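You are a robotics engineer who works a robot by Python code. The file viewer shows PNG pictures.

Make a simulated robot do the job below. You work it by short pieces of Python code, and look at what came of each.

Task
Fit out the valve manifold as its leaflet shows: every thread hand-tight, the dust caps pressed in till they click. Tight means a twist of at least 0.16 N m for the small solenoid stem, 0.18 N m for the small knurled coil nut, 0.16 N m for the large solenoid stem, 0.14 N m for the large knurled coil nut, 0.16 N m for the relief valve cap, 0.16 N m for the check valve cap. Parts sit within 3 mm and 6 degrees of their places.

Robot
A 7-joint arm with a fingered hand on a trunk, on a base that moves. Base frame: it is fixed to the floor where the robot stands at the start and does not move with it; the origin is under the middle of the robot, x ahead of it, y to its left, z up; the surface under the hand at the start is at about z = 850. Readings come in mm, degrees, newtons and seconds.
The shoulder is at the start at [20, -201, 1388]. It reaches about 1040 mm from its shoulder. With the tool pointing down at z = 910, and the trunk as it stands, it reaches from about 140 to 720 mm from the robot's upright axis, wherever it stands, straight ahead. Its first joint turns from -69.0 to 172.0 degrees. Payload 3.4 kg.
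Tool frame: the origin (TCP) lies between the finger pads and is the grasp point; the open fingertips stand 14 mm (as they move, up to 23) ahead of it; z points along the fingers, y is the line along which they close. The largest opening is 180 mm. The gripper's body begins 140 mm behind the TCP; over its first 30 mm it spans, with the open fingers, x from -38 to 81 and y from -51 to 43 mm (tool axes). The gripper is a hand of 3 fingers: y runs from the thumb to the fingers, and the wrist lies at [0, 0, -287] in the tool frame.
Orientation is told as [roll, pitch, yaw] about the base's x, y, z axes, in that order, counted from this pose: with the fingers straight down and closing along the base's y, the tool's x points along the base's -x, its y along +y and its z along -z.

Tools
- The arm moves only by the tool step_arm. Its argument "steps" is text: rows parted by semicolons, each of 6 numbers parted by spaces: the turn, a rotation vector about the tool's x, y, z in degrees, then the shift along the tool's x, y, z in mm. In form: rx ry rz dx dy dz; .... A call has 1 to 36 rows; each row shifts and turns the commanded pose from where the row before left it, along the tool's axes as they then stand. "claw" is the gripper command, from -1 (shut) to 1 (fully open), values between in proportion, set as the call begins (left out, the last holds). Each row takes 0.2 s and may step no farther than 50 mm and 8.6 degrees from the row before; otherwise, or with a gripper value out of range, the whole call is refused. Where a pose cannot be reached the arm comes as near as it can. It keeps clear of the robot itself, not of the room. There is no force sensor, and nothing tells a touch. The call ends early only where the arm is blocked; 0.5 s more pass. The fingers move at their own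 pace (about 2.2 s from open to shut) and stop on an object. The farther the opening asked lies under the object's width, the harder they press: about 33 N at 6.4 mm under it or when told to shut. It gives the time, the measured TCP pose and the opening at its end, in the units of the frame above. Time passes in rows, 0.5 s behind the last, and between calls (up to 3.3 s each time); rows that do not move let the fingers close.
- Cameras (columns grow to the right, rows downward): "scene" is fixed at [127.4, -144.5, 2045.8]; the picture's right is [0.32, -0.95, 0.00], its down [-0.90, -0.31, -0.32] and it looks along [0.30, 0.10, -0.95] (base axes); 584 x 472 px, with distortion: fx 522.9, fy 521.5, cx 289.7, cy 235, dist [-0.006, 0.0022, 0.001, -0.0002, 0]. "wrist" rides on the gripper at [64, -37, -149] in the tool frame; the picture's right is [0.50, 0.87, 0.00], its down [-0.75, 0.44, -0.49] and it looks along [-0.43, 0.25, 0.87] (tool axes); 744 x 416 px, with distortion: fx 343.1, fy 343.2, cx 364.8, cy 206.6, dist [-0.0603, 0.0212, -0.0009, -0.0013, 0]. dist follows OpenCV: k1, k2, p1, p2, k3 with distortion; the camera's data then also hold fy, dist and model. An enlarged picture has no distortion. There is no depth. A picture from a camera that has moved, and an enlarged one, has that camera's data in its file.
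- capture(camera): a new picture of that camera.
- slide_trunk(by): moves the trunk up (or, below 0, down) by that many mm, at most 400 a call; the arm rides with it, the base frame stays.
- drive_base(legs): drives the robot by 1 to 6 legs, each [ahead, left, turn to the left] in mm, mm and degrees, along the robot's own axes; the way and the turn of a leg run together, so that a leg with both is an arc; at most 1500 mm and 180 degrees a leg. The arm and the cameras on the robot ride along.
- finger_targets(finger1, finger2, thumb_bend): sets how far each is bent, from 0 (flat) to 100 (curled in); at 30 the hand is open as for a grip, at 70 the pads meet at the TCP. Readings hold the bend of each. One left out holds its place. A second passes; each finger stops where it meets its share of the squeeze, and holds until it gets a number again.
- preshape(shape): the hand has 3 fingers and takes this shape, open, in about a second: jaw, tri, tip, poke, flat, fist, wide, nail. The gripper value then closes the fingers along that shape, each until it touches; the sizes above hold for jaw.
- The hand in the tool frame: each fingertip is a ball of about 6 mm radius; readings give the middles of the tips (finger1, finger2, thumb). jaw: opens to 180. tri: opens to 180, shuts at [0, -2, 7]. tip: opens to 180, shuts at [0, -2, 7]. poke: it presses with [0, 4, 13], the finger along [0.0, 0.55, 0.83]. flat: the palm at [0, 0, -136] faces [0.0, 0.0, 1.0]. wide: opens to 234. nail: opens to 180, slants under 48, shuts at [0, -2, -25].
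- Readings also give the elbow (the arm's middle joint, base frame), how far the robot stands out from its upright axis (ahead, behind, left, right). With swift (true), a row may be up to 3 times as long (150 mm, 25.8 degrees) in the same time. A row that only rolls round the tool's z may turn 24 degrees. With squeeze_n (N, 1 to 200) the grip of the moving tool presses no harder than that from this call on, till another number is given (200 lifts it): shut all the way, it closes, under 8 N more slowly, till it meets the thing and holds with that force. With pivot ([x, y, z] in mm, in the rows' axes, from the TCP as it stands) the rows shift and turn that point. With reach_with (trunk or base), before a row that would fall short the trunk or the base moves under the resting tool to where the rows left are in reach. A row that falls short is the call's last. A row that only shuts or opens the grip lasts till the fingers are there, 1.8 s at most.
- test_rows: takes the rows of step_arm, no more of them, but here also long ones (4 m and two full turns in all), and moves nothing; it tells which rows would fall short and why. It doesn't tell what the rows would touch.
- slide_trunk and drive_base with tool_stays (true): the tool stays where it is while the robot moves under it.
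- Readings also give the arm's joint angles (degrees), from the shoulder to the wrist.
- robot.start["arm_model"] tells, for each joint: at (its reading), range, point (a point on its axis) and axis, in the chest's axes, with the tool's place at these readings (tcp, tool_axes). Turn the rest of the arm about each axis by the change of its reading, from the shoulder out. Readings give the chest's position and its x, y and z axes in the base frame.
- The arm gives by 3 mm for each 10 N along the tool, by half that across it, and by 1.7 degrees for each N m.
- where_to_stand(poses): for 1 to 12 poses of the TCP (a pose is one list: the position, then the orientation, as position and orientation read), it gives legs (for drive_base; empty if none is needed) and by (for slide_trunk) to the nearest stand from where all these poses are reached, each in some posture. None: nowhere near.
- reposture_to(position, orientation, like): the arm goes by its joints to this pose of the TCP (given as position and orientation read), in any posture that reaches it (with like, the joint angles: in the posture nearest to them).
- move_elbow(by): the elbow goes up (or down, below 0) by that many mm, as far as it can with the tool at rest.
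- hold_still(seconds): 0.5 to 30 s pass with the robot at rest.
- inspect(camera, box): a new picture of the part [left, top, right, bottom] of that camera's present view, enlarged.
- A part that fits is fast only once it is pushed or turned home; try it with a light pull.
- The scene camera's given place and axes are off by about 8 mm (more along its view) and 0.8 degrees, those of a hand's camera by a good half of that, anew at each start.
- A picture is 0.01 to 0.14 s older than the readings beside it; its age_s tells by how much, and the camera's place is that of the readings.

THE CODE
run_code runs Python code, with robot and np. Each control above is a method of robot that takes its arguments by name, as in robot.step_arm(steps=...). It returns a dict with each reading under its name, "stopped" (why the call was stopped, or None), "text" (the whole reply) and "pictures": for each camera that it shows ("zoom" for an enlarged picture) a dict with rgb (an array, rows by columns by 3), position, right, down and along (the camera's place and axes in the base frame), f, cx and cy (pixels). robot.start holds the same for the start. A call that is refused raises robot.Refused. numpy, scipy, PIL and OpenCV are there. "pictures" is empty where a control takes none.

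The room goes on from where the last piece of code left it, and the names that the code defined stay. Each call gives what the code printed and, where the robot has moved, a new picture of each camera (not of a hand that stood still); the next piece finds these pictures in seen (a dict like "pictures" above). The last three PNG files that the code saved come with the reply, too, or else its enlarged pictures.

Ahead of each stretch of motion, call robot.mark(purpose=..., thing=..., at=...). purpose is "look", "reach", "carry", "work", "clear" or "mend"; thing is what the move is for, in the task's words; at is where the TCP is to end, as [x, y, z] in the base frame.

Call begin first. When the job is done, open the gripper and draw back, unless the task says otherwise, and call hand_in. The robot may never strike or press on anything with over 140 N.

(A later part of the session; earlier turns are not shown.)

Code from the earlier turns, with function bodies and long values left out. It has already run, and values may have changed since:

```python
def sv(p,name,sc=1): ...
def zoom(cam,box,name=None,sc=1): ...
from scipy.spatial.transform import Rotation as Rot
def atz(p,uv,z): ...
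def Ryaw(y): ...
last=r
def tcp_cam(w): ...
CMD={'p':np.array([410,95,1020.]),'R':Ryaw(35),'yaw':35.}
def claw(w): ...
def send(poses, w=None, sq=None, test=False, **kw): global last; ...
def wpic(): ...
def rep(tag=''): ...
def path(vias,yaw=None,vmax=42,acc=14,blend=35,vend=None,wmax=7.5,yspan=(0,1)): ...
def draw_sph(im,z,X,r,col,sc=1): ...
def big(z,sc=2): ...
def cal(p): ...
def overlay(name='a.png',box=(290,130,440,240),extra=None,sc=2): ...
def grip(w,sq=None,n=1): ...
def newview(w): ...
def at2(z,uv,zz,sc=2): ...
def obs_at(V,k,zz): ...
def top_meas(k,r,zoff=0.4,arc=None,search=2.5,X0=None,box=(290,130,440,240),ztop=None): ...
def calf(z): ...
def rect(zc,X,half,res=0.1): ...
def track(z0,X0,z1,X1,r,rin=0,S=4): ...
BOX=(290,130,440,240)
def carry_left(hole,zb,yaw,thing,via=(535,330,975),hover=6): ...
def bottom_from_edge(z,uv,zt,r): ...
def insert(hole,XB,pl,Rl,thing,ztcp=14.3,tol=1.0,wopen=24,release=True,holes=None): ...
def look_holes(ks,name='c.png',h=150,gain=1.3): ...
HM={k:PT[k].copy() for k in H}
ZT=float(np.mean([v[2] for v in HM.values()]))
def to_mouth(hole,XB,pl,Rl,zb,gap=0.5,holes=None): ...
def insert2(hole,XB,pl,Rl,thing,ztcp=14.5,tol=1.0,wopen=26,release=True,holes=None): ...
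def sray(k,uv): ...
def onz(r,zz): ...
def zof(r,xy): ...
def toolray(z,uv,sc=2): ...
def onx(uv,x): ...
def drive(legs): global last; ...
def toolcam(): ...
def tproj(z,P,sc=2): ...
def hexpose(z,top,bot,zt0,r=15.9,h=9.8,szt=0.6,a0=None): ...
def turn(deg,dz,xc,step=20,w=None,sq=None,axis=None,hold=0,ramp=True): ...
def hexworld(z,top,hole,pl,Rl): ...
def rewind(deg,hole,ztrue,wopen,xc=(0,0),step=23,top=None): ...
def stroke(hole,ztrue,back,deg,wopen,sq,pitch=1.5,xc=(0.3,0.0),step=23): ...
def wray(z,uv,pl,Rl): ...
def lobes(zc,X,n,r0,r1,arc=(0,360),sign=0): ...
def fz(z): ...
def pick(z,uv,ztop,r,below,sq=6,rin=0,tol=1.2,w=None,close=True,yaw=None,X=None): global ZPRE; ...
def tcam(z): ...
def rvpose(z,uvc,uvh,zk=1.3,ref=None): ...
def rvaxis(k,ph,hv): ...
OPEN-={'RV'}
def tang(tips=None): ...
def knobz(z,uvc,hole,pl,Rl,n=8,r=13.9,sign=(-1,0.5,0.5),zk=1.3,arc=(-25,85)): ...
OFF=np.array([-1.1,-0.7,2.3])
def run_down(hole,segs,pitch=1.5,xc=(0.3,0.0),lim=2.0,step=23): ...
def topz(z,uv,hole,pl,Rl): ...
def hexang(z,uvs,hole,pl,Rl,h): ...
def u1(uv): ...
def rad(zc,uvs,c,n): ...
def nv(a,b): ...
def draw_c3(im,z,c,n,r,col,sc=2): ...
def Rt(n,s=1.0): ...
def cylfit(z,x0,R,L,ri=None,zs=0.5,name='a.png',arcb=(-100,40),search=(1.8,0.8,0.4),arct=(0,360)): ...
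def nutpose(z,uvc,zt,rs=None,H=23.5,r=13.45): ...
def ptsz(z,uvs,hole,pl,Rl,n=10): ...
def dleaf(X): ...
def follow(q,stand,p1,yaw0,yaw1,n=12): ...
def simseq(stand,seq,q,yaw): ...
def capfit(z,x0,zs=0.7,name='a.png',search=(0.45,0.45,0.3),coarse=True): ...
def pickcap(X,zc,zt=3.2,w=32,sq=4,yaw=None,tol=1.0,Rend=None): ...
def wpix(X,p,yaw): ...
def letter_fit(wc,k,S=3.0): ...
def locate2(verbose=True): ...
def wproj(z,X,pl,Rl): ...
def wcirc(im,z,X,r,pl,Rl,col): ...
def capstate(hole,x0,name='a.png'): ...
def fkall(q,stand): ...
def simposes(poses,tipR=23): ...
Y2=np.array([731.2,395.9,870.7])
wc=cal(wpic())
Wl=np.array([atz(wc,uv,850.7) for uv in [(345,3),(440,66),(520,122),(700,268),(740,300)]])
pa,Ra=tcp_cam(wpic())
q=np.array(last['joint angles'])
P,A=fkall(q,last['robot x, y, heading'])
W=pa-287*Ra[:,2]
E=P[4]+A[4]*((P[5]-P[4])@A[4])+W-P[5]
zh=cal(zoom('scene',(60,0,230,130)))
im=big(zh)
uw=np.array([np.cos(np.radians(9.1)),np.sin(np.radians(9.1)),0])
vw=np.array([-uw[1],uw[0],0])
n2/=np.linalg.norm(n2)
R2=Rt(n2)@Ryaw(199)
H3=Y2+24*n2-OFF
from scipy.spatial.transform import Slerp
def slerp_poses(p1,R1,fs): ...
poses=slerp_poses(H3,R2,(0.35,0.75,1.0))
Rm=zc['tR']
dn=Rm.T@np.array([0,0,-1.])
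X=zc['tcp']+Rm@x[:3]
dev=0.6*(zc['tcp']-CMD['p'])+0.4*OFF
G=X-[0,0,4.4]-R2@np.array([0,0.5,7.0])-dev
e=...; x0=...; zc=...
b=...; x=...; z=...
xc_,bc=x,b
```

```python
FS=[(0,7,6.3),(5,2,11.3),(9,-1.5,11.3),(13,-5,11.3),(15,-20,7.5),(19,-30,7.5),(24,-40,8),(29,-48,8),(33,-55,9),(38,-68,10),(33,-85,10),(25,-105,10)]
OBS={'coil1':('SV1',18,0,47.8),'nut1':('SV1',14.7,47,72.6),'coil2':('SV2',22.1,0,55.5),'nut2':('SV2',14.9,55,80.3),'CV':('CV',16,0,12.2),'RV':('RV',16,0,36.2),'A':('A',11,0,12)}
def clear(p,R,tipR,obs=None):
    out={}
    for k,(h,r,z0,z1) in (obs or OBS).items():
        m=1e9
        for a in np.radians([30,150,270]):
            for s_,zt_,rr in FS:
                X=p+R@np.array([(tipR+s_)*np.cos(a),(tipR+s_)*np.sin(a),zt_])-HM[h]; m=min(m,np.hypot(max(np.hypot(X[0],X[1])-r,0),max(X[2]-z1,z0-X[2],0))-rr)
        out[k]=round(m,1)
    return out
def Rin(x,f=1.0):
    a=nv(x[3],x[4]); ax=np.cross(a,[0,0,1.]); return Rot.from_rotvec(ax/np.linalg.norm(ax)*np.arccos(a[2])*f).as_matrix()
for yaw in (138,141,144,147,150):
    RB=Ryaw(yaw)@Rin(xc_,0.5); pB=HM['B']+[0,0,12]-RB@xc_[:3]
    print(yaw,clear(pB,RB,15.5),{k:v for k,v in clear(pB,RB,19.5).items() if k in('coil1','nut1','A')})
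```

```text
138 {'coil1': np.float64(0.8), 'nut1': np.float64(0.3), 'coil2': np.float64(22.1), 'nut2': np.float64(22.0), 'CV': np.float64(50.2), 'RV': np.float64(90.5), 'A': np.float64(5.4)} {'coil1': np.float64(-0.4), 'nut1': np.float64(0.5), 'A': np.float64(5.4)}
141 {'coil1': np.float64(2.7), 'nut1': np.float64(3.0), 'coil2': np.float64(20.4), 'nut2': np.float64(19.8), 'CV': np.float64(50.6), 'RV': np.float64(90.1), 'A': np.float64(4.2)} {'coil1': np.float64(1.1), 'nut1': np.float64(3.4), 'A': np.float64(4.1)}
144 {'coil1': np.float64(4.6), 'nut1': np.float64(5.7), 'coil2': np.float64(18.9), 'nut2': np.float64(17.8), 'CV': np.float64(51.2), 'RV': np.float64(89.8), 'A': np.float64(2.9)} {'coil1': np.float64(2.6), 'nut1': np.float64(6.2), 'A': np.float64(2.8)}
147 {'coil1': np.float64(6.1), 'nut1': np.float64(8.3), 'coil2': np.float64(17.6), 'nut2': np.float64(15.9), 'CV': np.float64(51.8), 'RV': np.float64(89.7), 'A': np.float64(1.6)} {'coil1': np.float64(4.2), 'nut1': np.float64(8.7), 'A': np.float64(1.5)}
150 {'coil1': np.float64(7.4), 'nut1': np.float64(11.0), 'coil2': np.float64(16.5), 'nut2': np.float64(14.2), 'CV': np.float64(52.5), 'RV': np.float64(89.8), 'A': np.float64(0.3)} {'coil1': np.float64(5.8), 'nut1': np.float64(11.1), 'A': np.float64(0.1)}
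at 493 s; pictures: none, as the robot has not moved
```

```python
t=HM['B']; p=CMD['p'].copy(); RB=Ryaw(144.5)@Rin(xc_,0.5); OFF[:]=[-2.6,-0.7,1.8]
tt=t+[0,0,6]-RB@bc-OFF
V=[p+32*n2+[0,3,0],(655,425,935),(520,380,965),(420,200,972),(tt[0]-10,tt[1]+2,966),tt+[0,0,8],tt]
poses,_=path(V,None,blend=40,acc=9,vend=5); N=len(poses); sl=Slerp([0,1],Rot.from_matrix([CMD['R'],RB])); ss=np.clip((np.arange(N)-0.3*N)/(0.48*N),0,1)
poses=[(q,sl(s_).as_matrix()) for (q,B),s_ in zip(poses,ss)]
simposes(poses[:10],tipR=16)
for q,B in poses[-9:]: print(np.round(q+OFF),min(clear(q+OFF,B,15.5).items(),key=lambda kv:kv[1]))
print(send(poses,test=True))
```

```text
[731. 398. 875.] arm 21 body 17 fingers 12 [  66.   43.  -82.   59. -106.   71.  -55.]
[729. 400. 889.] arm 34 body 19 fingers 14 [  67.   44.  -82.   61. -106.   73.  -54.]
[716. 405. 905.] arm 51 body 26 fingers 21 [  68.   45.  -82.   65. -106.   74.  -52.]
[690. 414. 919.] arm 69 body 40 fingers 35 [  69.   46.  -83.   71. -107.   76.  -47.]
[655. 419. 933.] arm 94 body 64 fingers 56 [  70.   48.  -83.   79. -108.   79.  -40.]
[618. 413. 943.] arm 117 body 88 fingers 60 [  70.   50.  -83.   88. -109.   80.  -35.]
[581. 400. 951.] arm 142 body 113 fingers 67 [  70.   53.  -84.   96. -109.   82.  -29.]
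[545. 387. 959.] arm 168 body 141 fingers 82 [  69.   55.  -84.  103. -110.   83.  -20.]
[514. 364. 965.] arm 190 body 151 fingers 100 [  68.   59.  -83.  110. -110.   85.  -12.]
[493. 331. 967.] arm 203 body 152 fingers 117 [  67.   63.  -83.  116. -110.   84.   -5.]
[433. 227. 973.] ('nut1', np.float64(70.4))
[423. 193. 973.] ('A', np.float64(43.3))
[422. 162. 972.] ('A', np.float64(25.7))
[425. 136. 970.] ('coil1', np.float64(22.3))
[428. 115. 969.] ('A', np.float64(20.0))
[431.  99. 966.] ('coil1', np.float64(14.1))
[438.  92. 960.] ('coil1', np.float64(7.2))
[440.  92. 953.] ('coil1', np.float64(4.9))
[440.  92. 950.] ('coil1', np.float64(4.9))
every row is in reach
fingertips at the last pose, as now bent (base frame): [[446.0, 77.0, 944.0], [424.0, 93.0, 943.0], [449.0, 103.0, 943.0]]
at 493 s; pictures: scene, wrist
```

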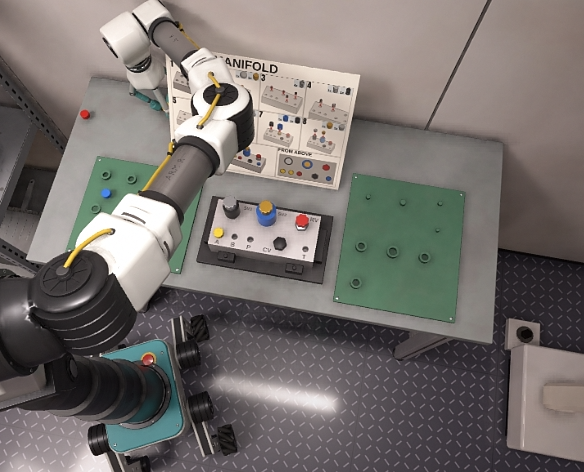

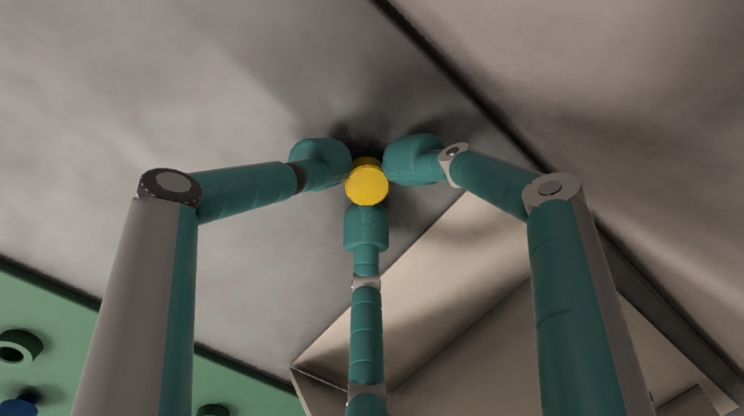

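```python
robot.mark(purpose='carry',thing='second yellow dust cap',at=[float(t[0]),float(t[1]),ZT+15])
send(poses,sq=7); CMD['yaw']=144.5; rep(); OPEN.discard('B')
pl,Rl,xc_,bc=capstate('B',xc_); print(clear(pl,Rl,15.5))
```

```text
t 497.8 cmd [442.67  92.2  948.61] dev [-3.95 -2.49  1.88] rot [ 0.07 -0.19 -0.19] read [-2.17 -2.3   2.69] 
   w 18.1 tips [[12.8, 7.3, 7.1], [-12.1, 8.4, 7.5], [-0.2, -14.4, 8.1]] q [57.4, 102.5, -88.1, 130.4, -107.2, 65.3, 13.8] yaw 144.5
locate {'T': 73, 'L2': 0.99, 'L8': 0.88} corr [ 0.5   0.82 -0.32  0.01 -0.02 -0.03] sd [0.16 0.17 0.23] cost 1.2 
   true-cmd [-3.45 -1.68  1.56] rot [ 0.07 -0.21 -0.23]
top [-0.09  0.48  1.96] tilt deg [-2.35 -3.39] bottom [-0.91 -0.7  21.91] inliers 0.76 of 159
   plug end [-0.66 -1.13  5.56] top by size 25.55 by axis 27.35 side 1.61 tilt [0.5  1.42] tcp 27.49
{'coil1': np.float64(5.7), 'nut1': np.float64(6.6), 'coil2': np.float64(24.5), 'nut2': np.float64(22.0), 'CV': np.float64(52.6), 'RV': np.float64(94.3), 'A': np.float64(8.7)}
at 498 s; pictures: scene, wrist, a.png
```

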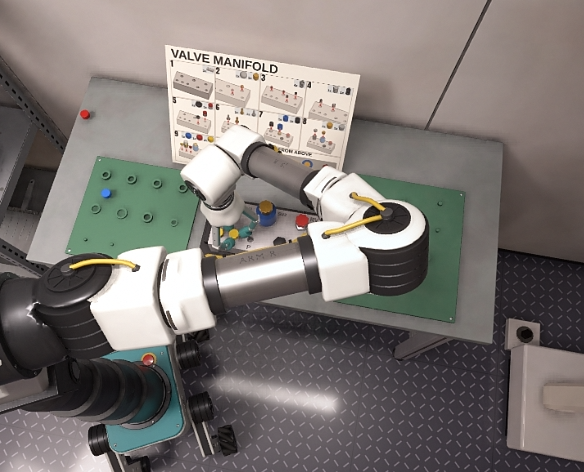

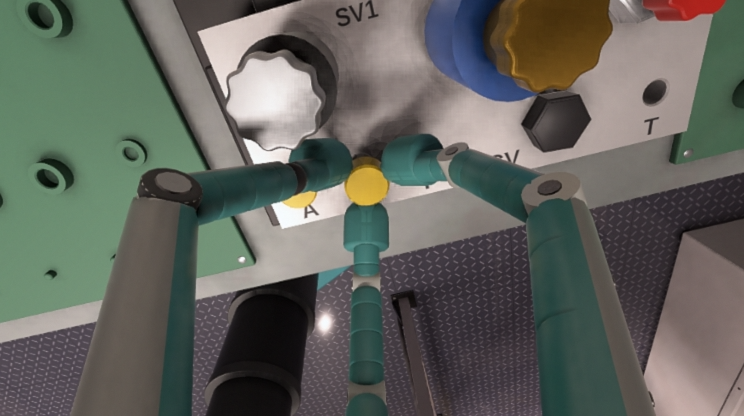

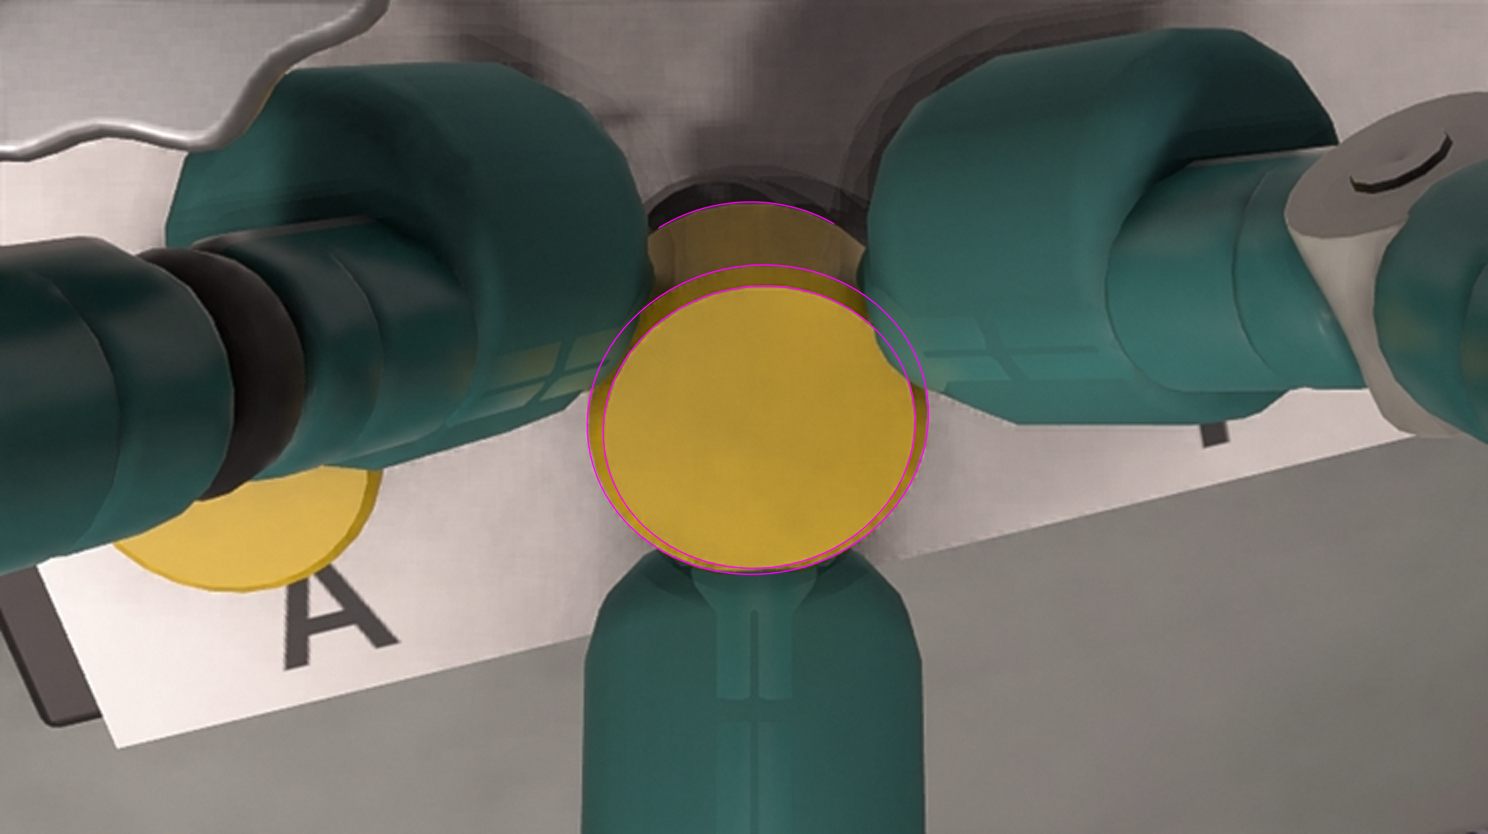

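```python
import inspect
rep()
pl,Rl,xc_,bc=capstate('B',xc_)
print(last['opening'] if 'opening' in last else last.keys())
```

```text
 t 497.8 cmd [442.67  92.2  948.61] dev [-3.95 -2.49  1.88] rot [ 0.07 -0.19 -0.19] read [-2.17 -2.3   2.69] 
   w 18.1 tips [[12.8, 7.3, 7.1], [-12.1, 8.4, 7.5], [-0.2, -14.4, 8.1]] q [57.4, 102.5, -88.1, 130.4, -107.2, 65.3, 13.8] yaw 144.5
locate {'T': 72, 'L2': 0.99, 'L8': 0.88} corr [ 0.5   0.82 -0.32  0.01 -0.02 -0.03] sd [0.16 0.17 0.23] cost 1.2 
   true-cmd [-3.45 -1.68  1.56] rot [ 0.07 -0.21 -0.23]
top [-0.1   0.48  1.99] tilt deg [-2.41 -3.44] bottom [-0.94 -0.71 21.94] inliers 0.75 of 171
   plug end [-0.68 -1.1   5.52] top by size 25.51 by axis 27.34 side 1.61 tilt [0.48 1.5 ] tcp 27.49
dict_keys(['stopped', 'text', 'clock', 'position', 'orientation', 'gripper_width', 'shape', 'bend', 'fingertips', 'joint angles', 'elbow', "joints allow a turn about the tool's z of", 'trunk travel left (down, up)', 'robot x, y, heading', 'stands out', 'chest position', 'chest axes', 'pictures'])
at 498 s; pictures: a.png
```

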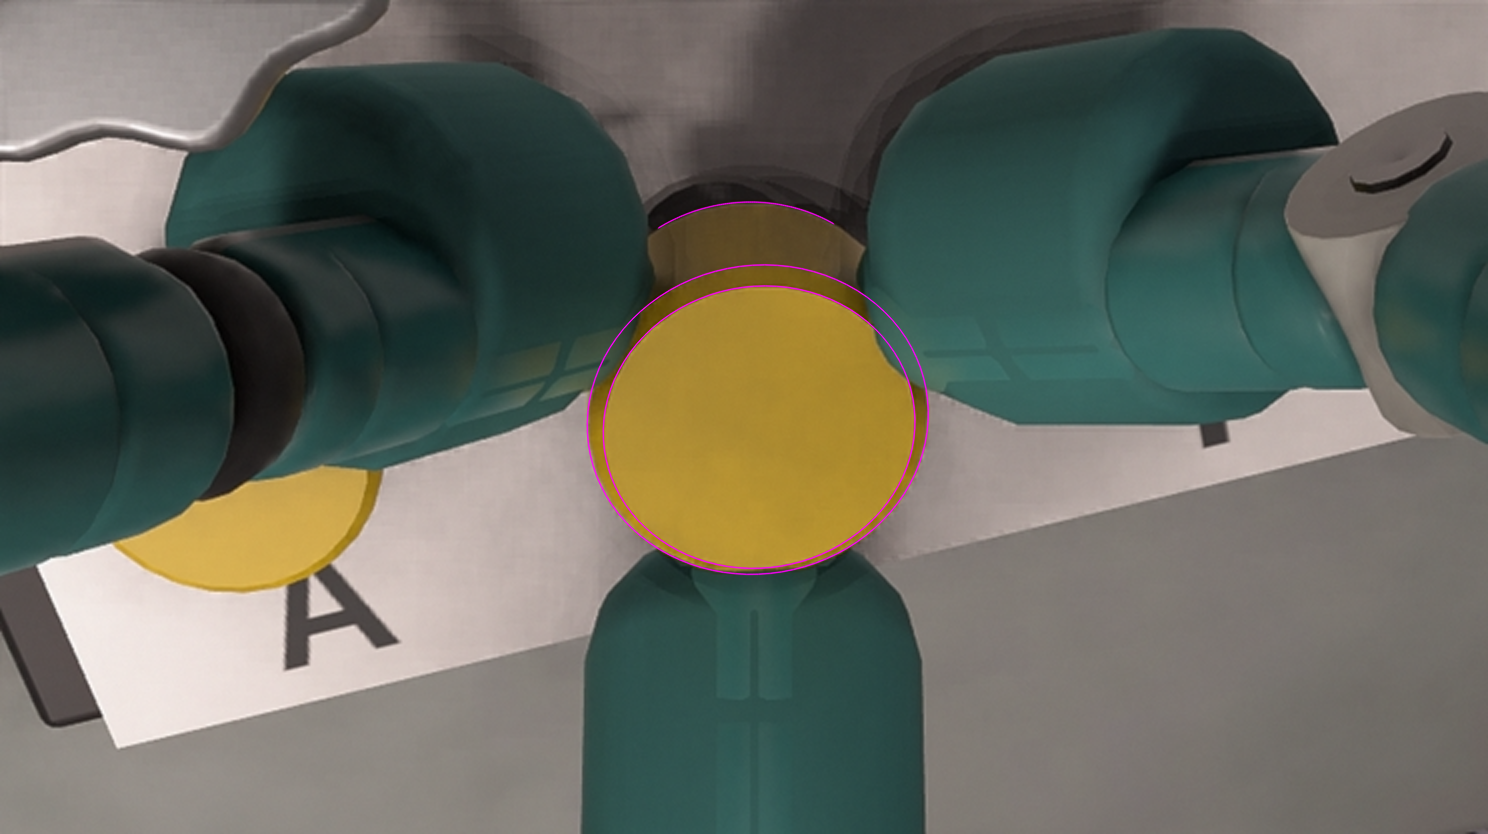

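```python
t=HM['B']; e=pl+Rl@bc-t
p1=CMD['p']-np.r_[e[:2],e[2]-0.4]
robot.mark(purpose='carry',thing='yellow dust cap (port B)',at=[float(v) for v in t+[0,0,14]])
print(clear(pl+(p1-CMD['p']),Rl,14.8))
send(slerp_poses(p1,CMD['R'],[0.35,0.75,1.0]))
rep(); pl,Rl,xc_,bc=capstate('B',xc_)
```

```text
{'coil1': np.float64(5.4), 'nut1': np.float64(5.9), 'coil2': np.float64(23.0), 'nut2': np.float64(20.5), 'CV': np.float64(52.7), 'RV': np.float64(93.2), 'A': np.float64(5.6)}
 t 498.6 cmd [443.35  93.3  943.49] dev [-4.83 -1.91  2.59] rot [ 0.02 -0.04 -0.27] read [-2.55 -3.    2.71] 
   w 18.4 tips [[12.8, 7.3, 7.1], [-13.2, 6.9, 6.9], [-0.5, -14.9, 6.5]] q [57.1, 102.0, -88.5, 130.2, -107.8, 64.9, 14.2] yaw 144.5
locate {'T': 73, 'L2': 0.99, 'L8': 0.87} corr [ 1.1   0.05 -0.31  0.04 -0.02  0.03] sd [0.17 0.16 0.24] cost 1.7 
   true-cmd [-3.72 -1.85  2.28] rot [ 0.06 -0.06 -0.24]
top [-0.07  0.36  1.9 ] tilt deg [-2.63 -3.16] bottom [-0.99 -0.74 21.85] inliers 0.79 of 164
   plug end [-0.34 -0.13  1.21] top by size 21.21 by axis 21.93 side 0.61 tilt [-0.01  1.39] tcp 23.09
at 499 s; pictures: scene, wrist, a.png
```

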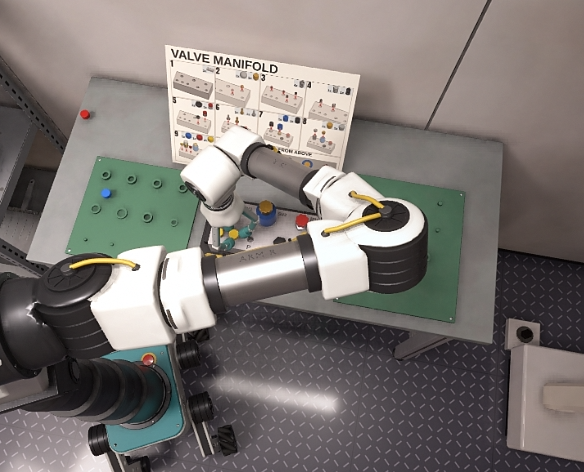

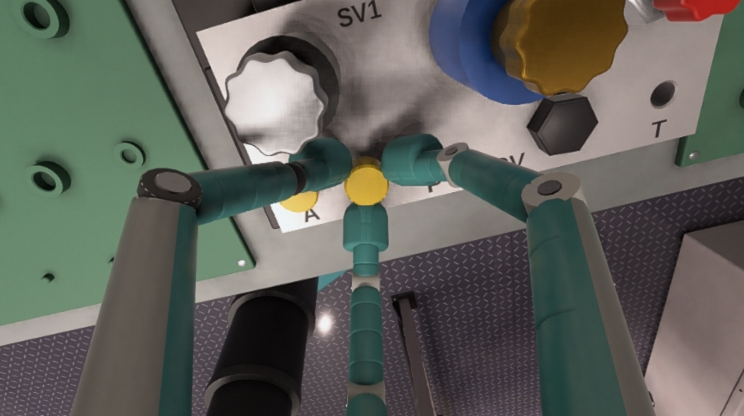

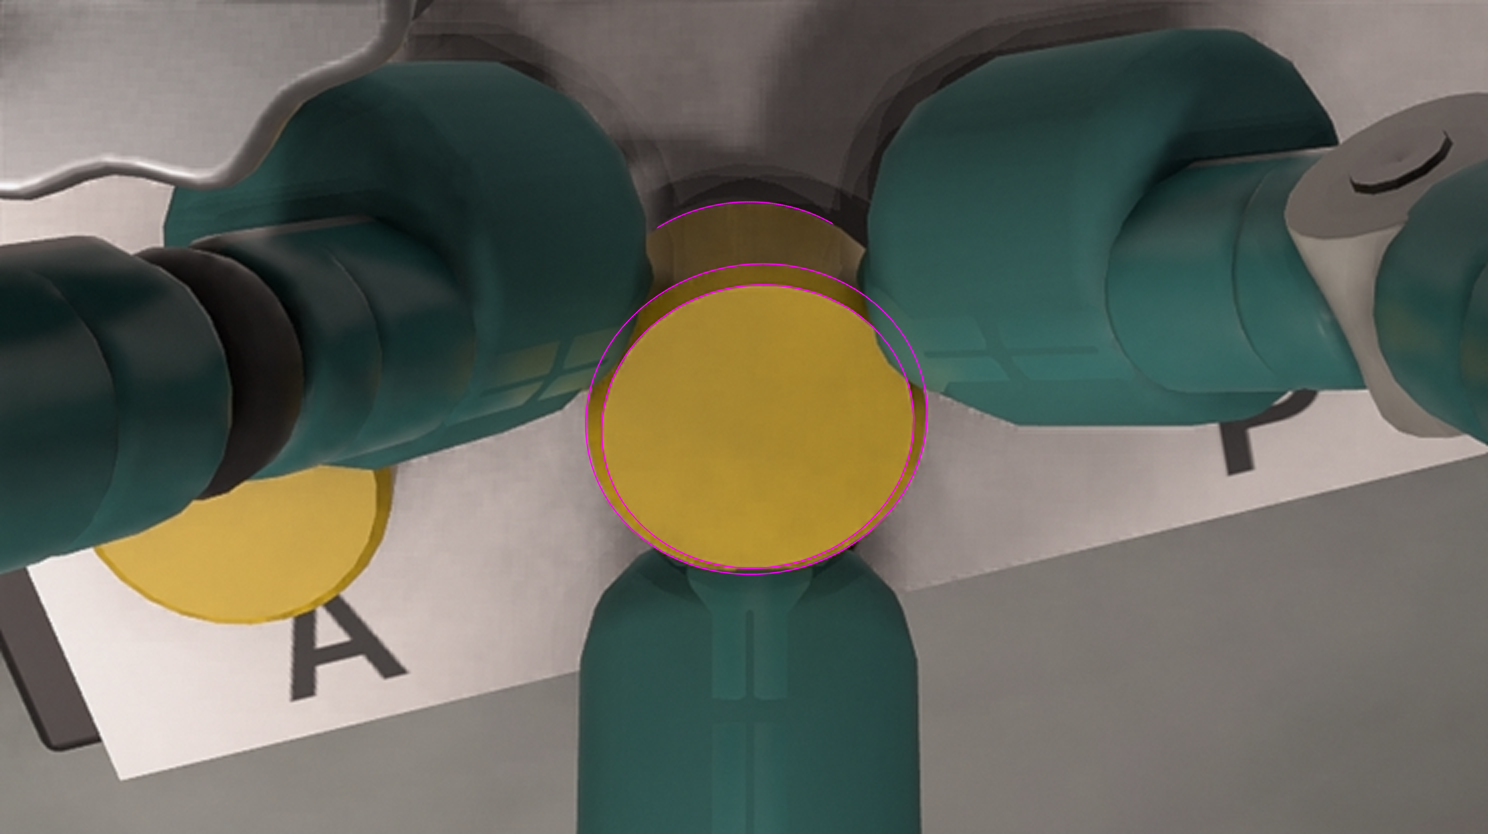

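```python
e=pl+Rl@bc-t
p1=CMD['p']-np.r_[0.75*e[:2],e[2]+7.4]
robot.mark(purpose='work',thing='yellow dust cap (port B)',at=[float(v) for v in t+[0,0,14]])
send(slerp_poses(p1,CMD['R'],[0.12,0.3,0.52,0.78,1.0]))
rep(); pl,Rl,xc_,bc=capstate('B',xc_)
```

```text
t 499.9 cmd [443.61  93.4  934.88] dev [-4.1  -1.36  2.77] rot [ 0.17 -0.14 -0.25] read [-2.91 -1.2   2.32] 
   w 19.2 tips [[12.8, 7.3, 7.1], [-13.2, 6.9, 6.9], [-0.5, -14.9, 6.5]] q [56.4, 101.0, -89.1, 129.4, -108.7, 64.0, 14.8] yaw 144.5
locate {'T': 69, 'L2': 0.99, 'L5': 0.87} corr [ 0.77  0.   -0.38 -0.01 -0.02 -0.03] sd [0.22 0.19 0.34] cost 0.9 
   true-cmd [-3.33 -1.36  2.39] rot [ 0.16 -0.16 -0.27]
top [-0.04  0.19  1.38] tilt deg [-2.47 -2.39] bottom [-0.9  -0.64 21.34] inliers 0.76 of 171
   plug end [ 0.35  0.39 -6.78] top by size 13.22 by axis 12.31 side 0.12 tilt [-0.23  0.77] tcp 14.59
at 500 s; pictures: scene, wrist, a.png
```

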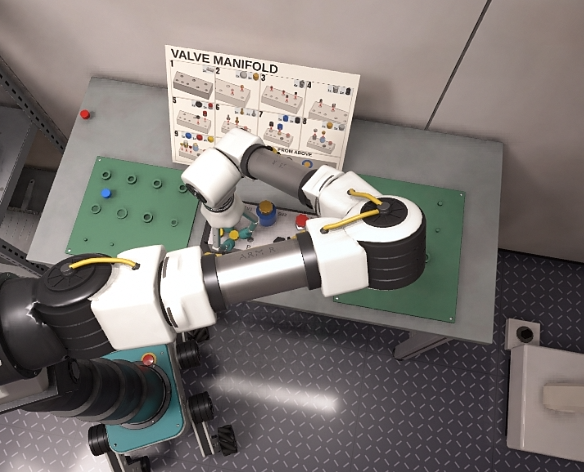

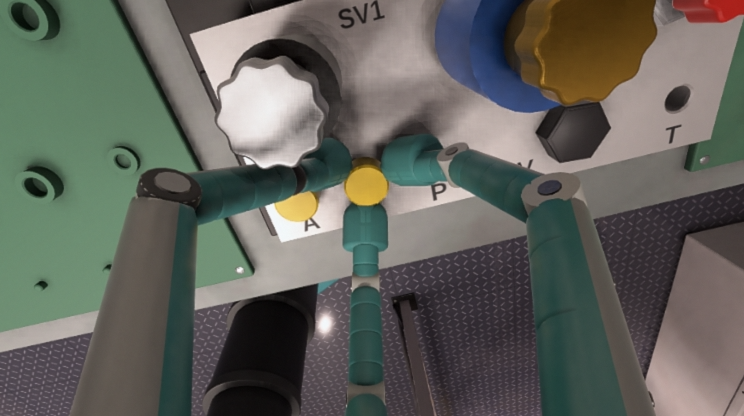

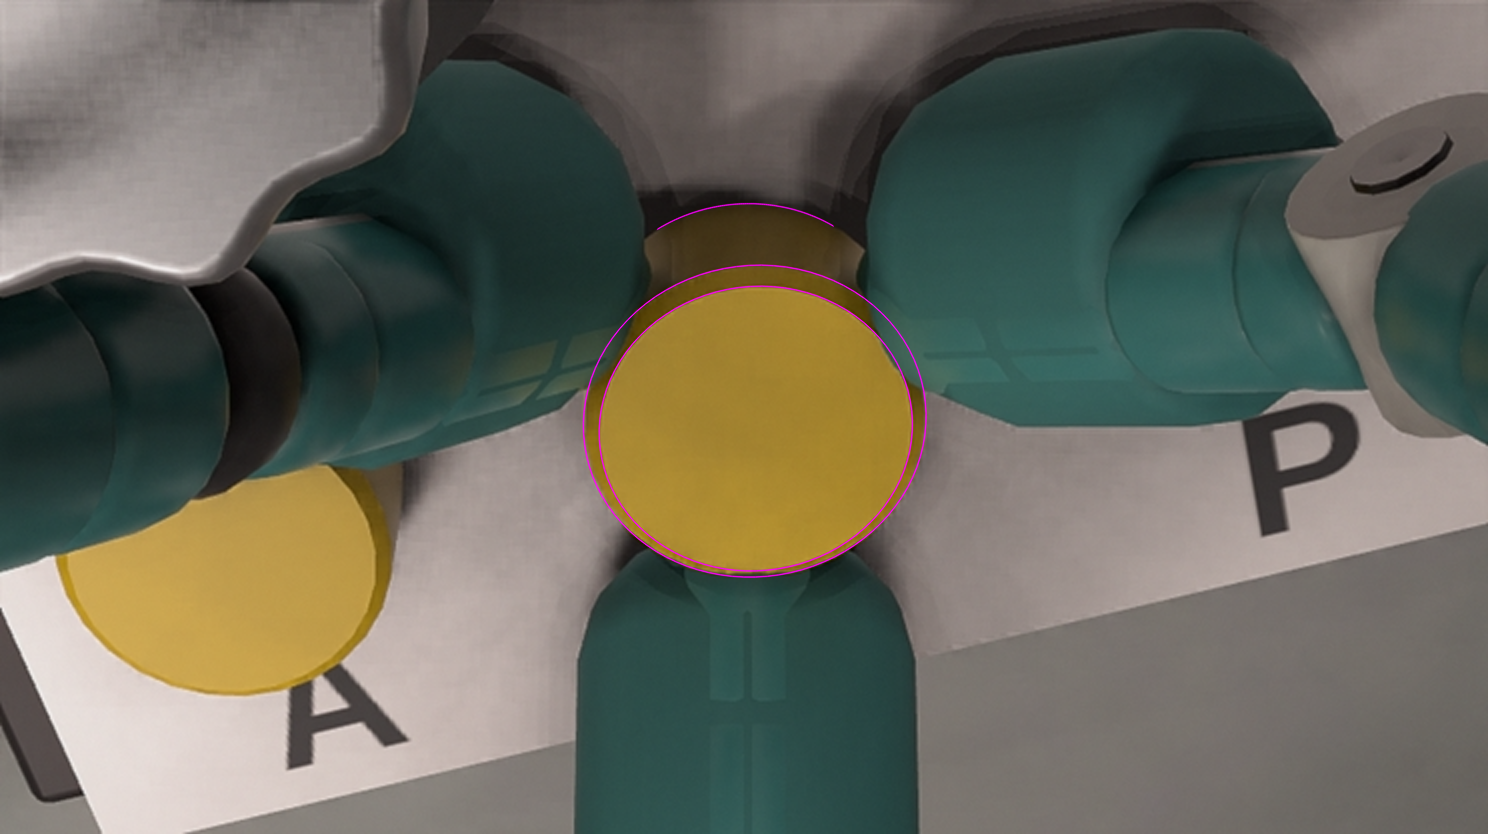

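```python
robot.mark(purpose='work',thing='yellow dust cap (port B)',at=[float(v) for v in t+[0,0,13]])
p1=CMD['p']-[0,0,6.0]
send(slerp_poses(p1,CMD['R'],[0.0,0.1,0.35,0.65,0.9,1.0]),w=0,sq=16)
rep(); pl,Rl,xc_,bc=capstate('B',xc_)
```

```text
t 501.3 cmd [443.61  93.4  928.88] dev [-4.26 -0.72  6.6 ] rot [ 0.11 -0.2  -0.25] read [-2.41 -1.    6.62] 
   w 19.2 tips [[11.6, 6.0, 6.8], [-11.5, 7.8, 6.1], [-0.2, -13.3, 5.5]] q [56.3, 100.7, -89.2, 129.0, -108.8, 63.8, 14.8] yaw 144.5
locate {'T': 71, 'L2': 0.99, 'L5': 0.93} corr [ 0.91 -0.27 -0.25 -0.01 -0.03 -0.03] sd [0.18 0.1  0.29] cost 1.3 
   true-cmd [-3.35 -0.99  6.35] rot [ 0.1  -0.23 -0.28]
top [-0.11  0.83  0.91] tilt deg [-2.4  -1.94] bottom [-0.95  0.15 20.88] inliers 0.77 of 170
   plug end [-0.15  0.15 -8.33] top by size 11.67 by axis 11.72 side 0.04 tilt [-0.37  0.3 ] tcp 12.55
at 501 s; pictures: scene, wrist, a.png
```

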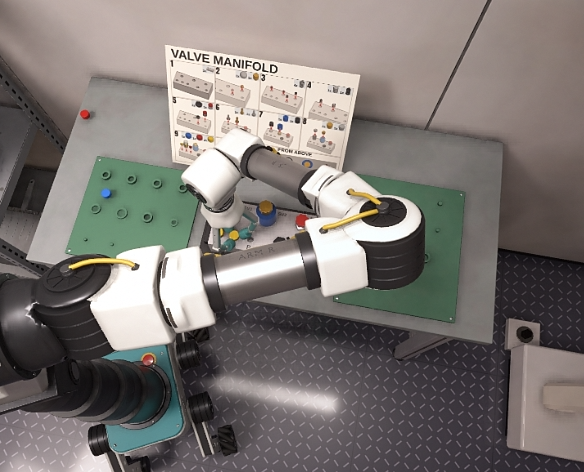

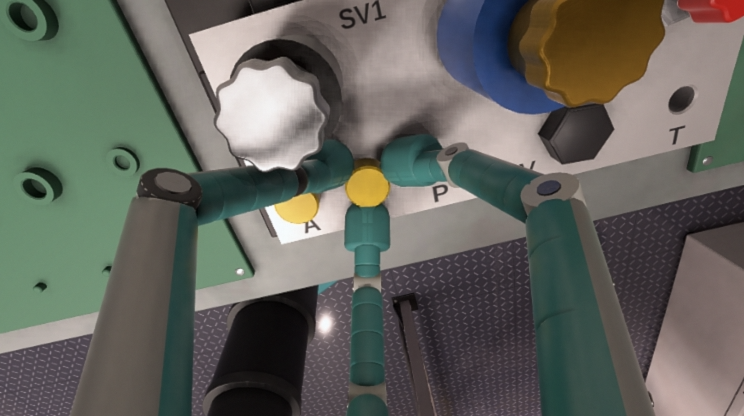

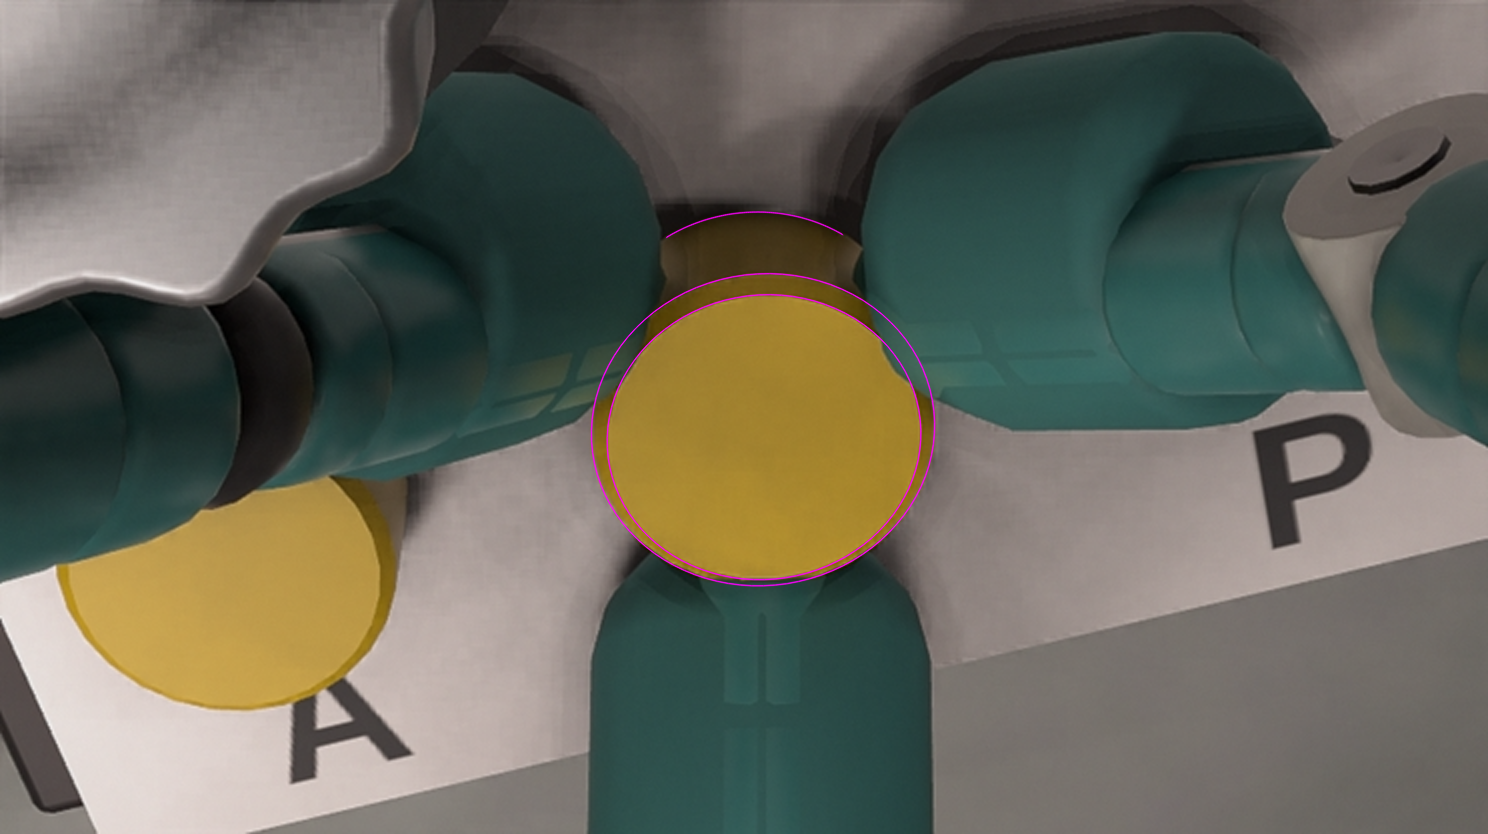

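```python
robot.mark(purpose='work',thing='yellow dust cap (port B)',at=[float(v) for v in t+[0,0,16]])
p1=CMD['p']+[0,0,8.0]
send(slerp_poses(p1,CMD['R'],[0.2,0.45,0.62,0.8,0.92,1.0]),w=0,sq=2)
rep(); pl,Rl,xc_,bc=capstate('B',xc_+[0,0,2.0,0,0])
```

```text
t 502.8 cmd [443.61  93.4  936.88] dev [-2.89 -0.13  0.67] rot [ 0.13 -0.15 -0.19] read [-3.71 -1.    1.32] 
   w 17.3 tips [[14.4, 7.6, 7.9], [-13.8, 8.4, 6.5], [0.4, -14.7, 8.2]] q [56.2, 101.1, -88.8, 129.5, -108.6, 64.0, 14.8] yaw 144.5
locate {'T': 71, 'L2': 0.99, 'L5': 0.89, 'SV1': np.float64(0.64)} corr [-0.66 -1.15  0.22 -0.03 -0.15  0.04] sd [0.23 0.16 0.35] cost 4.3 
   true-cmd [-3.55 -1.29  0.89] rot [ 0.1  -0.3  -0.15]
top [-0.41  0.39  3.41] tilt deg [-2.39 -2.06] bottom [-1.25 -0.33 23.38] inliers 0.81 of 179
   plug end [-0.26  0.29 -8.31] top by size 11.69 by axis 12.07 side 0.16 tilt [-0.22  0.39] tcp 15.09
at 503 s; pictures: scene, wrist, a.png
```

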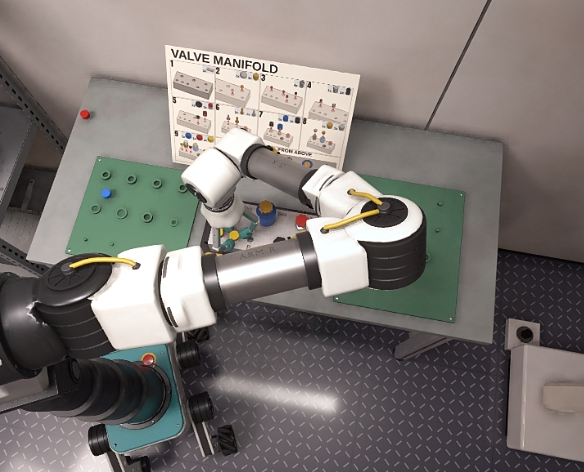

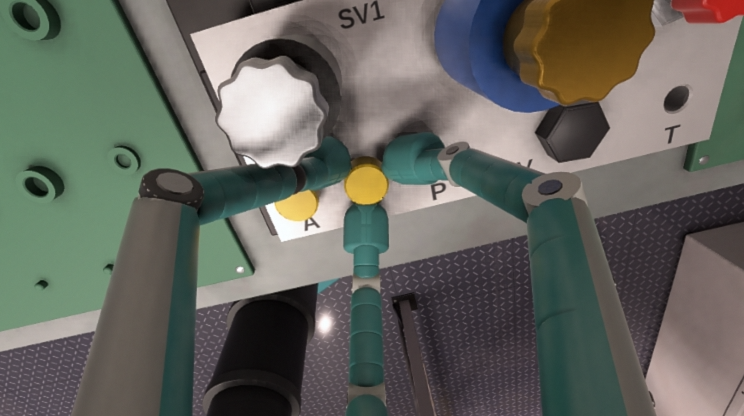

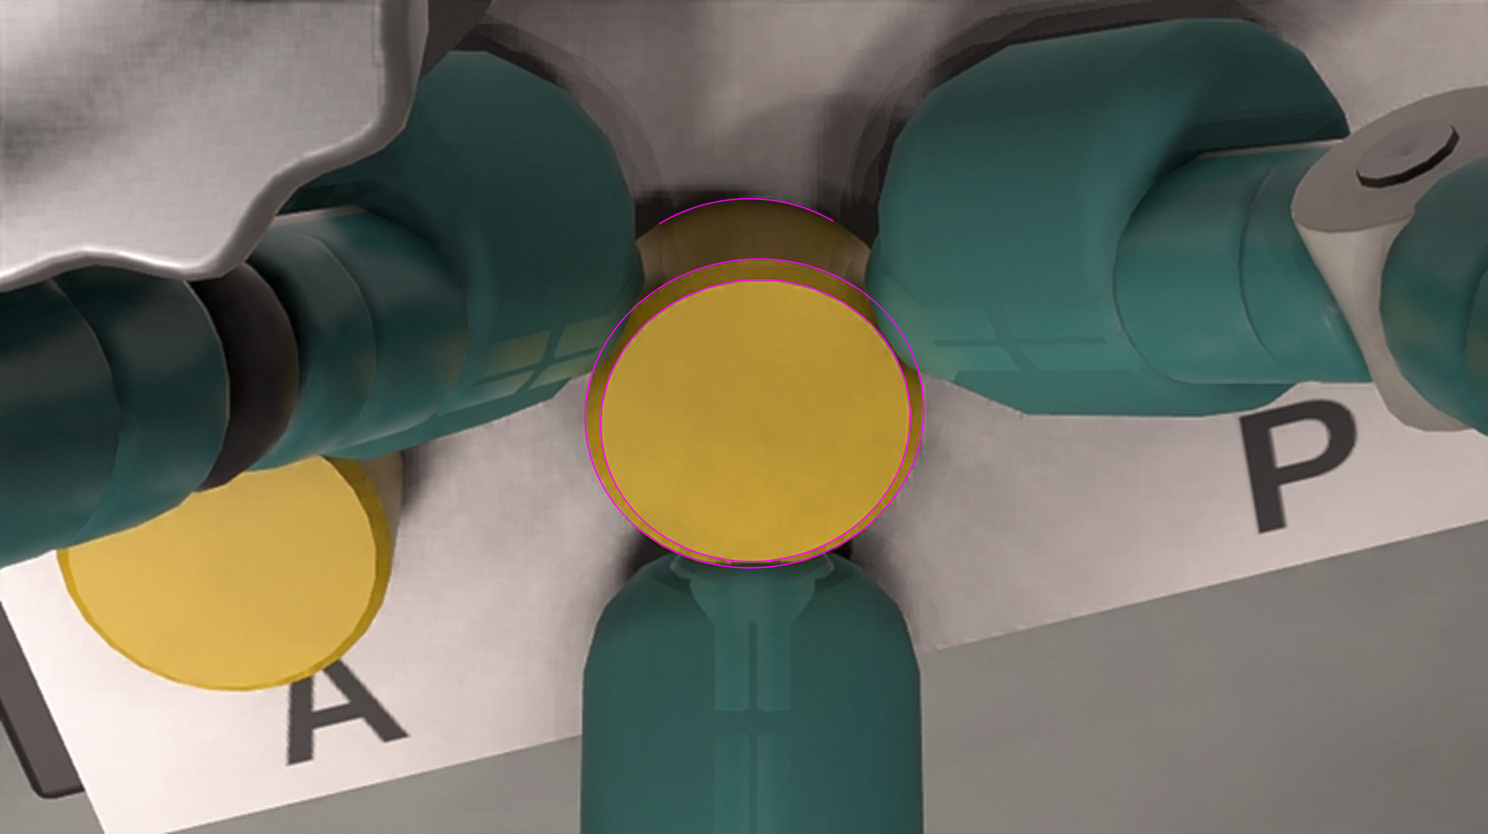

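```python
OBS['B']=('B',11,0,12)
X=np.array([643.3,585.7,870.7])
for tr in (14.8,17,19,21):
    print(tr,[ (dz,clear(pl+[dx,0,dz],Rl,tr)) for dx,dz in ((0,0),)], )
for dx,dz in ((0,6),(-1,12),(-3,18),(-6,26),(-10,34)):
    print(dx,dz,clear(pl+[dx,0,dz],Rl,18.5))
print('yaw 126'); simposes([(np.array(v,float),Ryaw(y)) for v,y in (((428,100,975),144),((420,190,985),141),((450,330,985),137),((530,480,975),132),((620,570,930),127),(X+[0,0,24],126),(X+[0,0,3],126))])
print('yaw 135'); simposes([(np.array(v,float),Ryaw(y)) for v,y in (((428,100,975),144),((420,190,985),143),((450,330,985),140),((530,480,975),138),((620,570,930),136),(X+[0,0,24],135),(X+[0,0,3],135))])
z=zoom('scene',(0,40,180,200),'b.png')
```

```text
14.8 [(0, {'coil1': np.float64(5.3), 'nut1': np.float64(5.8), 'coil2': np.float64(20.0), 'nut2': np.float64(18.3), 'CV': np.float64(51.7), 'RV': np.float64(90.7), 'A': np.float64(3.3), 'B': np.float64(-2.9)})]
17 [(0, {'coil1': np.float64(4.0), 'nut1': np.float64(6.0), 'coil2': np.float64(18.6), 'nut2': np.float64(17.0), 'CV': np.float64(49.7), 'RV': np.float64(88.7), 'A': np.float64(3.1), 'B': np.float64(-0.7)})]
19 [(0, {'coil1': np.float64(3.0), 'nut1': np.float64(6.2), 'coil2': np.float64(17.3), 'nut2': np.float64(15.9), 'CV': np.float64(47.9), 'RV': np.float64(86.8), 'A': np.float64(2.9), 'B': np.float64(1.3)})]
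21 [(0, {'coil1': np.float64(2.0), 'nut1': np.float64(6.4), 'coil2': np.float64(16.1), 'nut2': np.float64(14.8), 'CV': np.float64(46.1), 'RV': np.float64(85.0), 'A': np.float64(2.9), 'B': np.float64(3.3)})]
0 6 {'coil1': np.float64(3.2), 'nut1': np.float64(6.3), 'coil2': np.float64(20.1), 'nut2': np.float64(18.0), 'CV': np.float64(49.6), 'RV': np.float64(89.7), 'A': np.float64(4.3), 'B': np.float64(1.0)}
-1 12 {'coil1': np.float64(4.2), 'nut1': np.float64(7.4), 'coil2': np.float64(23.1), 'nut2': np.float64(20.7), 'CV': np.float64(51.4), 'RV': np.float64(92.9), 'A': np.float64(7.0), 'B': np.float64(4.1)}
-3 18 {'coil1': np.float64(6.2), 'nut1': np.float64(9.4), 'coil2': np.float64(25.9), 'nut2': np.float64(23.9), 'CV': np.float64(53.8), 'RV': np.float64(96.7), 'A': np.float64(10.6), 'B': np.float64(8.5)}
-6 26 {'coil1': np.float64(9.2), 'nut1': np.float64(12.6), 'coil2': np.float64(28.5), 'nut2': np.float64(29.7), 'CV': np.float64(57.7), 'RV': np.float64(99.2), 'A': np.float64(16.9), 'B': np.float64(15.8)}
-10 34 {'coil1': np.float64(13.8), 'nut1': np.float64(16.5), 'coil2': np.float64(32.1), 'nut2': np.float64(36.7), 'CV': np.float64(62.6), 'RV': np.float64(102.5), 'A': np.float64(23.9), 'B': np.float64(23.5)}
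yaw 126
[428. 100. 975.] arm 280 body 215 fingers 203 [  57.  107.  -88.  131. -103.   62.    9.]
[420. 190. 985.] arm 271 body 216 fingers 202 [  61.   91.  -84.  133. -105.   73.   29.]
[450. 330. 985.] arm 227 body 174 fingers 164 [  67.   66.  -82.  121. -105.   83.   44.]
[530. 480. 975.] arm 188 body 144 fingers 153 [  71.   43.  -81.   92. -104.   86.   42.]
[620. 570. 930.] arm 149 body 173 fingers 170 [  71.   26.  -80.   58. -105.   82.   30.]
[643. 586. 895.] arm 137 body 184 fingers 181 [  69.   21.  -80.   45. -105.   78.   24.]
[643. 586. 874.] arm 131 body 185 fingers 182 [  68.   19.  -80.   42. -105.   76.   22.]
yaw 135
[428. 100. 975.] arm 280 body 215 fingers 203 [  57.  107.  -88.  131. -103.   62.    9.]
[420. 190. 985.] arm 271 body 215 fingers 203 [  61.   91.  -84.  133. -105.   73.   27.]
[450. 330. 985.] arm 227 body 173 fingers 166 [  67.   66.  -82.  121. -105.   83.   41.]
[530. 480. 975.] arm 188 body 148 fingers 150 [  71.   43.  -81.   92. -104.   86.   36.]
[620. 570. 930.] arm 149 body 184 fingers 170 [  71.   26.  -81.   58. -104.   81.   21.]
[643. 586. 895.] arm 137 body 195 fingers 182 [  69.   21.  -80.   45. -105.   78.   15.]
[643. 586. 874.] arm 131 body 195 fingers 182 [  68.   19.  -81.   42. -105.   76.   13.]
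at 503 s; pictures: b.png
```

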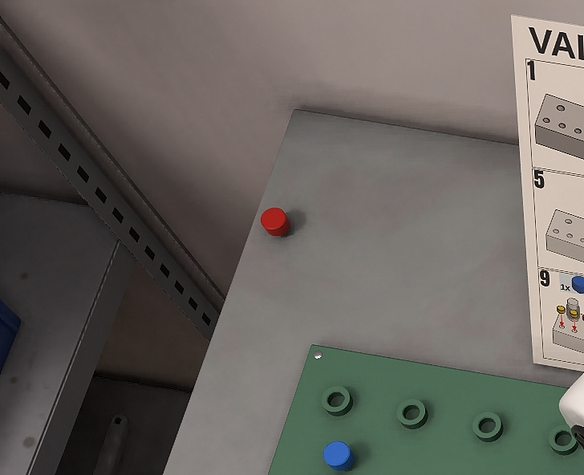

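```python
def rayz(z,uv):
    d=np.array(z['along'])+np.array(z['right'])*(uv[0]-z['cx'])/z['f']+np.array(z['down'])*(uv[1]-z['cy'])/z['f']; return np.array(z['position'],float),d/np.linalg.norm(d)
U=np.array([0.9874,0.158]); V=np.array([-0.158,0.9874])
for uv in [(0,95),(100,215),(205,335),(0,20),(220,305)]:
    o,d=rayz(z,uv)
    print(uv,[ (uu,np.round((o+d*(uu-o[:2]@U)/(d[:2]@U))[:2]@V),np.round((o+d*(uu-o[:2]@U)/(d[:2]@U))[2])) for uu in (760,800,840)])
for uv in [(275,220),(295,110),(253,220),(165,472)]:
    o,d=rayz(z,uv); P=o+d*(851-o[2])/d[2]; print(uv,P,P[:2]@U,P[:2]@V)
print(X[:2]@U,X[:2]@V)
```

```text
(0, 95) [(760, np.float64(697.0), np.float64(949.0)), (800, np.float64(749.0), np.float64(882.0)), (840, np.float64(801.0), np.float64(815.0))]
(100, 215) [(760, np.float64(704.0), np.float64(760.0)), (800, np.float64(756.0), np.float64(682.0)), (840, np.float64(809.0), np.float64(604.0))]
(205, 335) [(760, np.float64(706.0), np.float64(514.0)), (800, np.float64(759.0), np.float64(421.0)), (840, np.float64(812.0), np.float64(327.0))]
(0, 20) [(760, np.float64(635.0), np.float64(1057.0)), (800, np.float64(684.0), np.float64(997.0)), (840, np.float64(733.0), np.float64(937.0))]
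(220, 305) [(760, np.float64(653.0), np.float64(599.0)), (800, np.float64(702.0), np.float64(511.0)), (840, np.float64(752.0), np.float64(423.0))]
(275, 220) [648.63 598.12 851.  ] 734.9569605945301 488.0958472660644
(295, 110) [758.1 631.1 851. ] 848.2649056237958 503.3658213424177
(253, 220) [642.35 616.56 851.  ] 731.6759687666095 507.30362216826836
(165, 472) [400.63 579.43 851.  ] 487.12745340851194 508.82720575058096
727.7350200000001 476.6787800000001
at 503 s; pictures: none, as the robot has not moved
```

```python
robot.mark(purpose='clear',thing='yellow dust cap (port B)',at=[428.,96.,975.])
p0=CMD['p'].copy(); R0=CMD['R'].copy(); sl=Slerp([0,1],Rot.from_matrix([R0,Ryaw(144.5)]))
poses=[(p0,R0)]*2+[(p0+np.array(d,float),sl(f).as_matrix()) for d,f in (((0,0,2),0),((-0.5,0,7),0.1),((-2,0,15),0.35),((-6,0,26),0.7),((-12,2,37),1.0))]
send(poses,w=26,sq=4); CMD['yaw']=144.5
rep(); OPEN_=set(OPEN)
z=zoom('wrist',(250,90,480,260),'b.png')
pl,Rl=locate2()
print(last['fingertips'])
```

```text
Traceback (most recent call last):
  File "code209", line 4, in <module>
    send(poses,w=26,sq=4); CMD['yaw']=144.5
    ~~~~^^^^^^^^^^^^^^^^^
  File "code18", line 17, in send
    r=robot.step_arm(steps=rows_str(rows),**kw); last=r; LOG.append({k:v for k,v in r.items() if k!='pictures'})
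Refused: row 4 steps farther than a row can; nothing moved
at 503 s; pictures: scene, wrist
```

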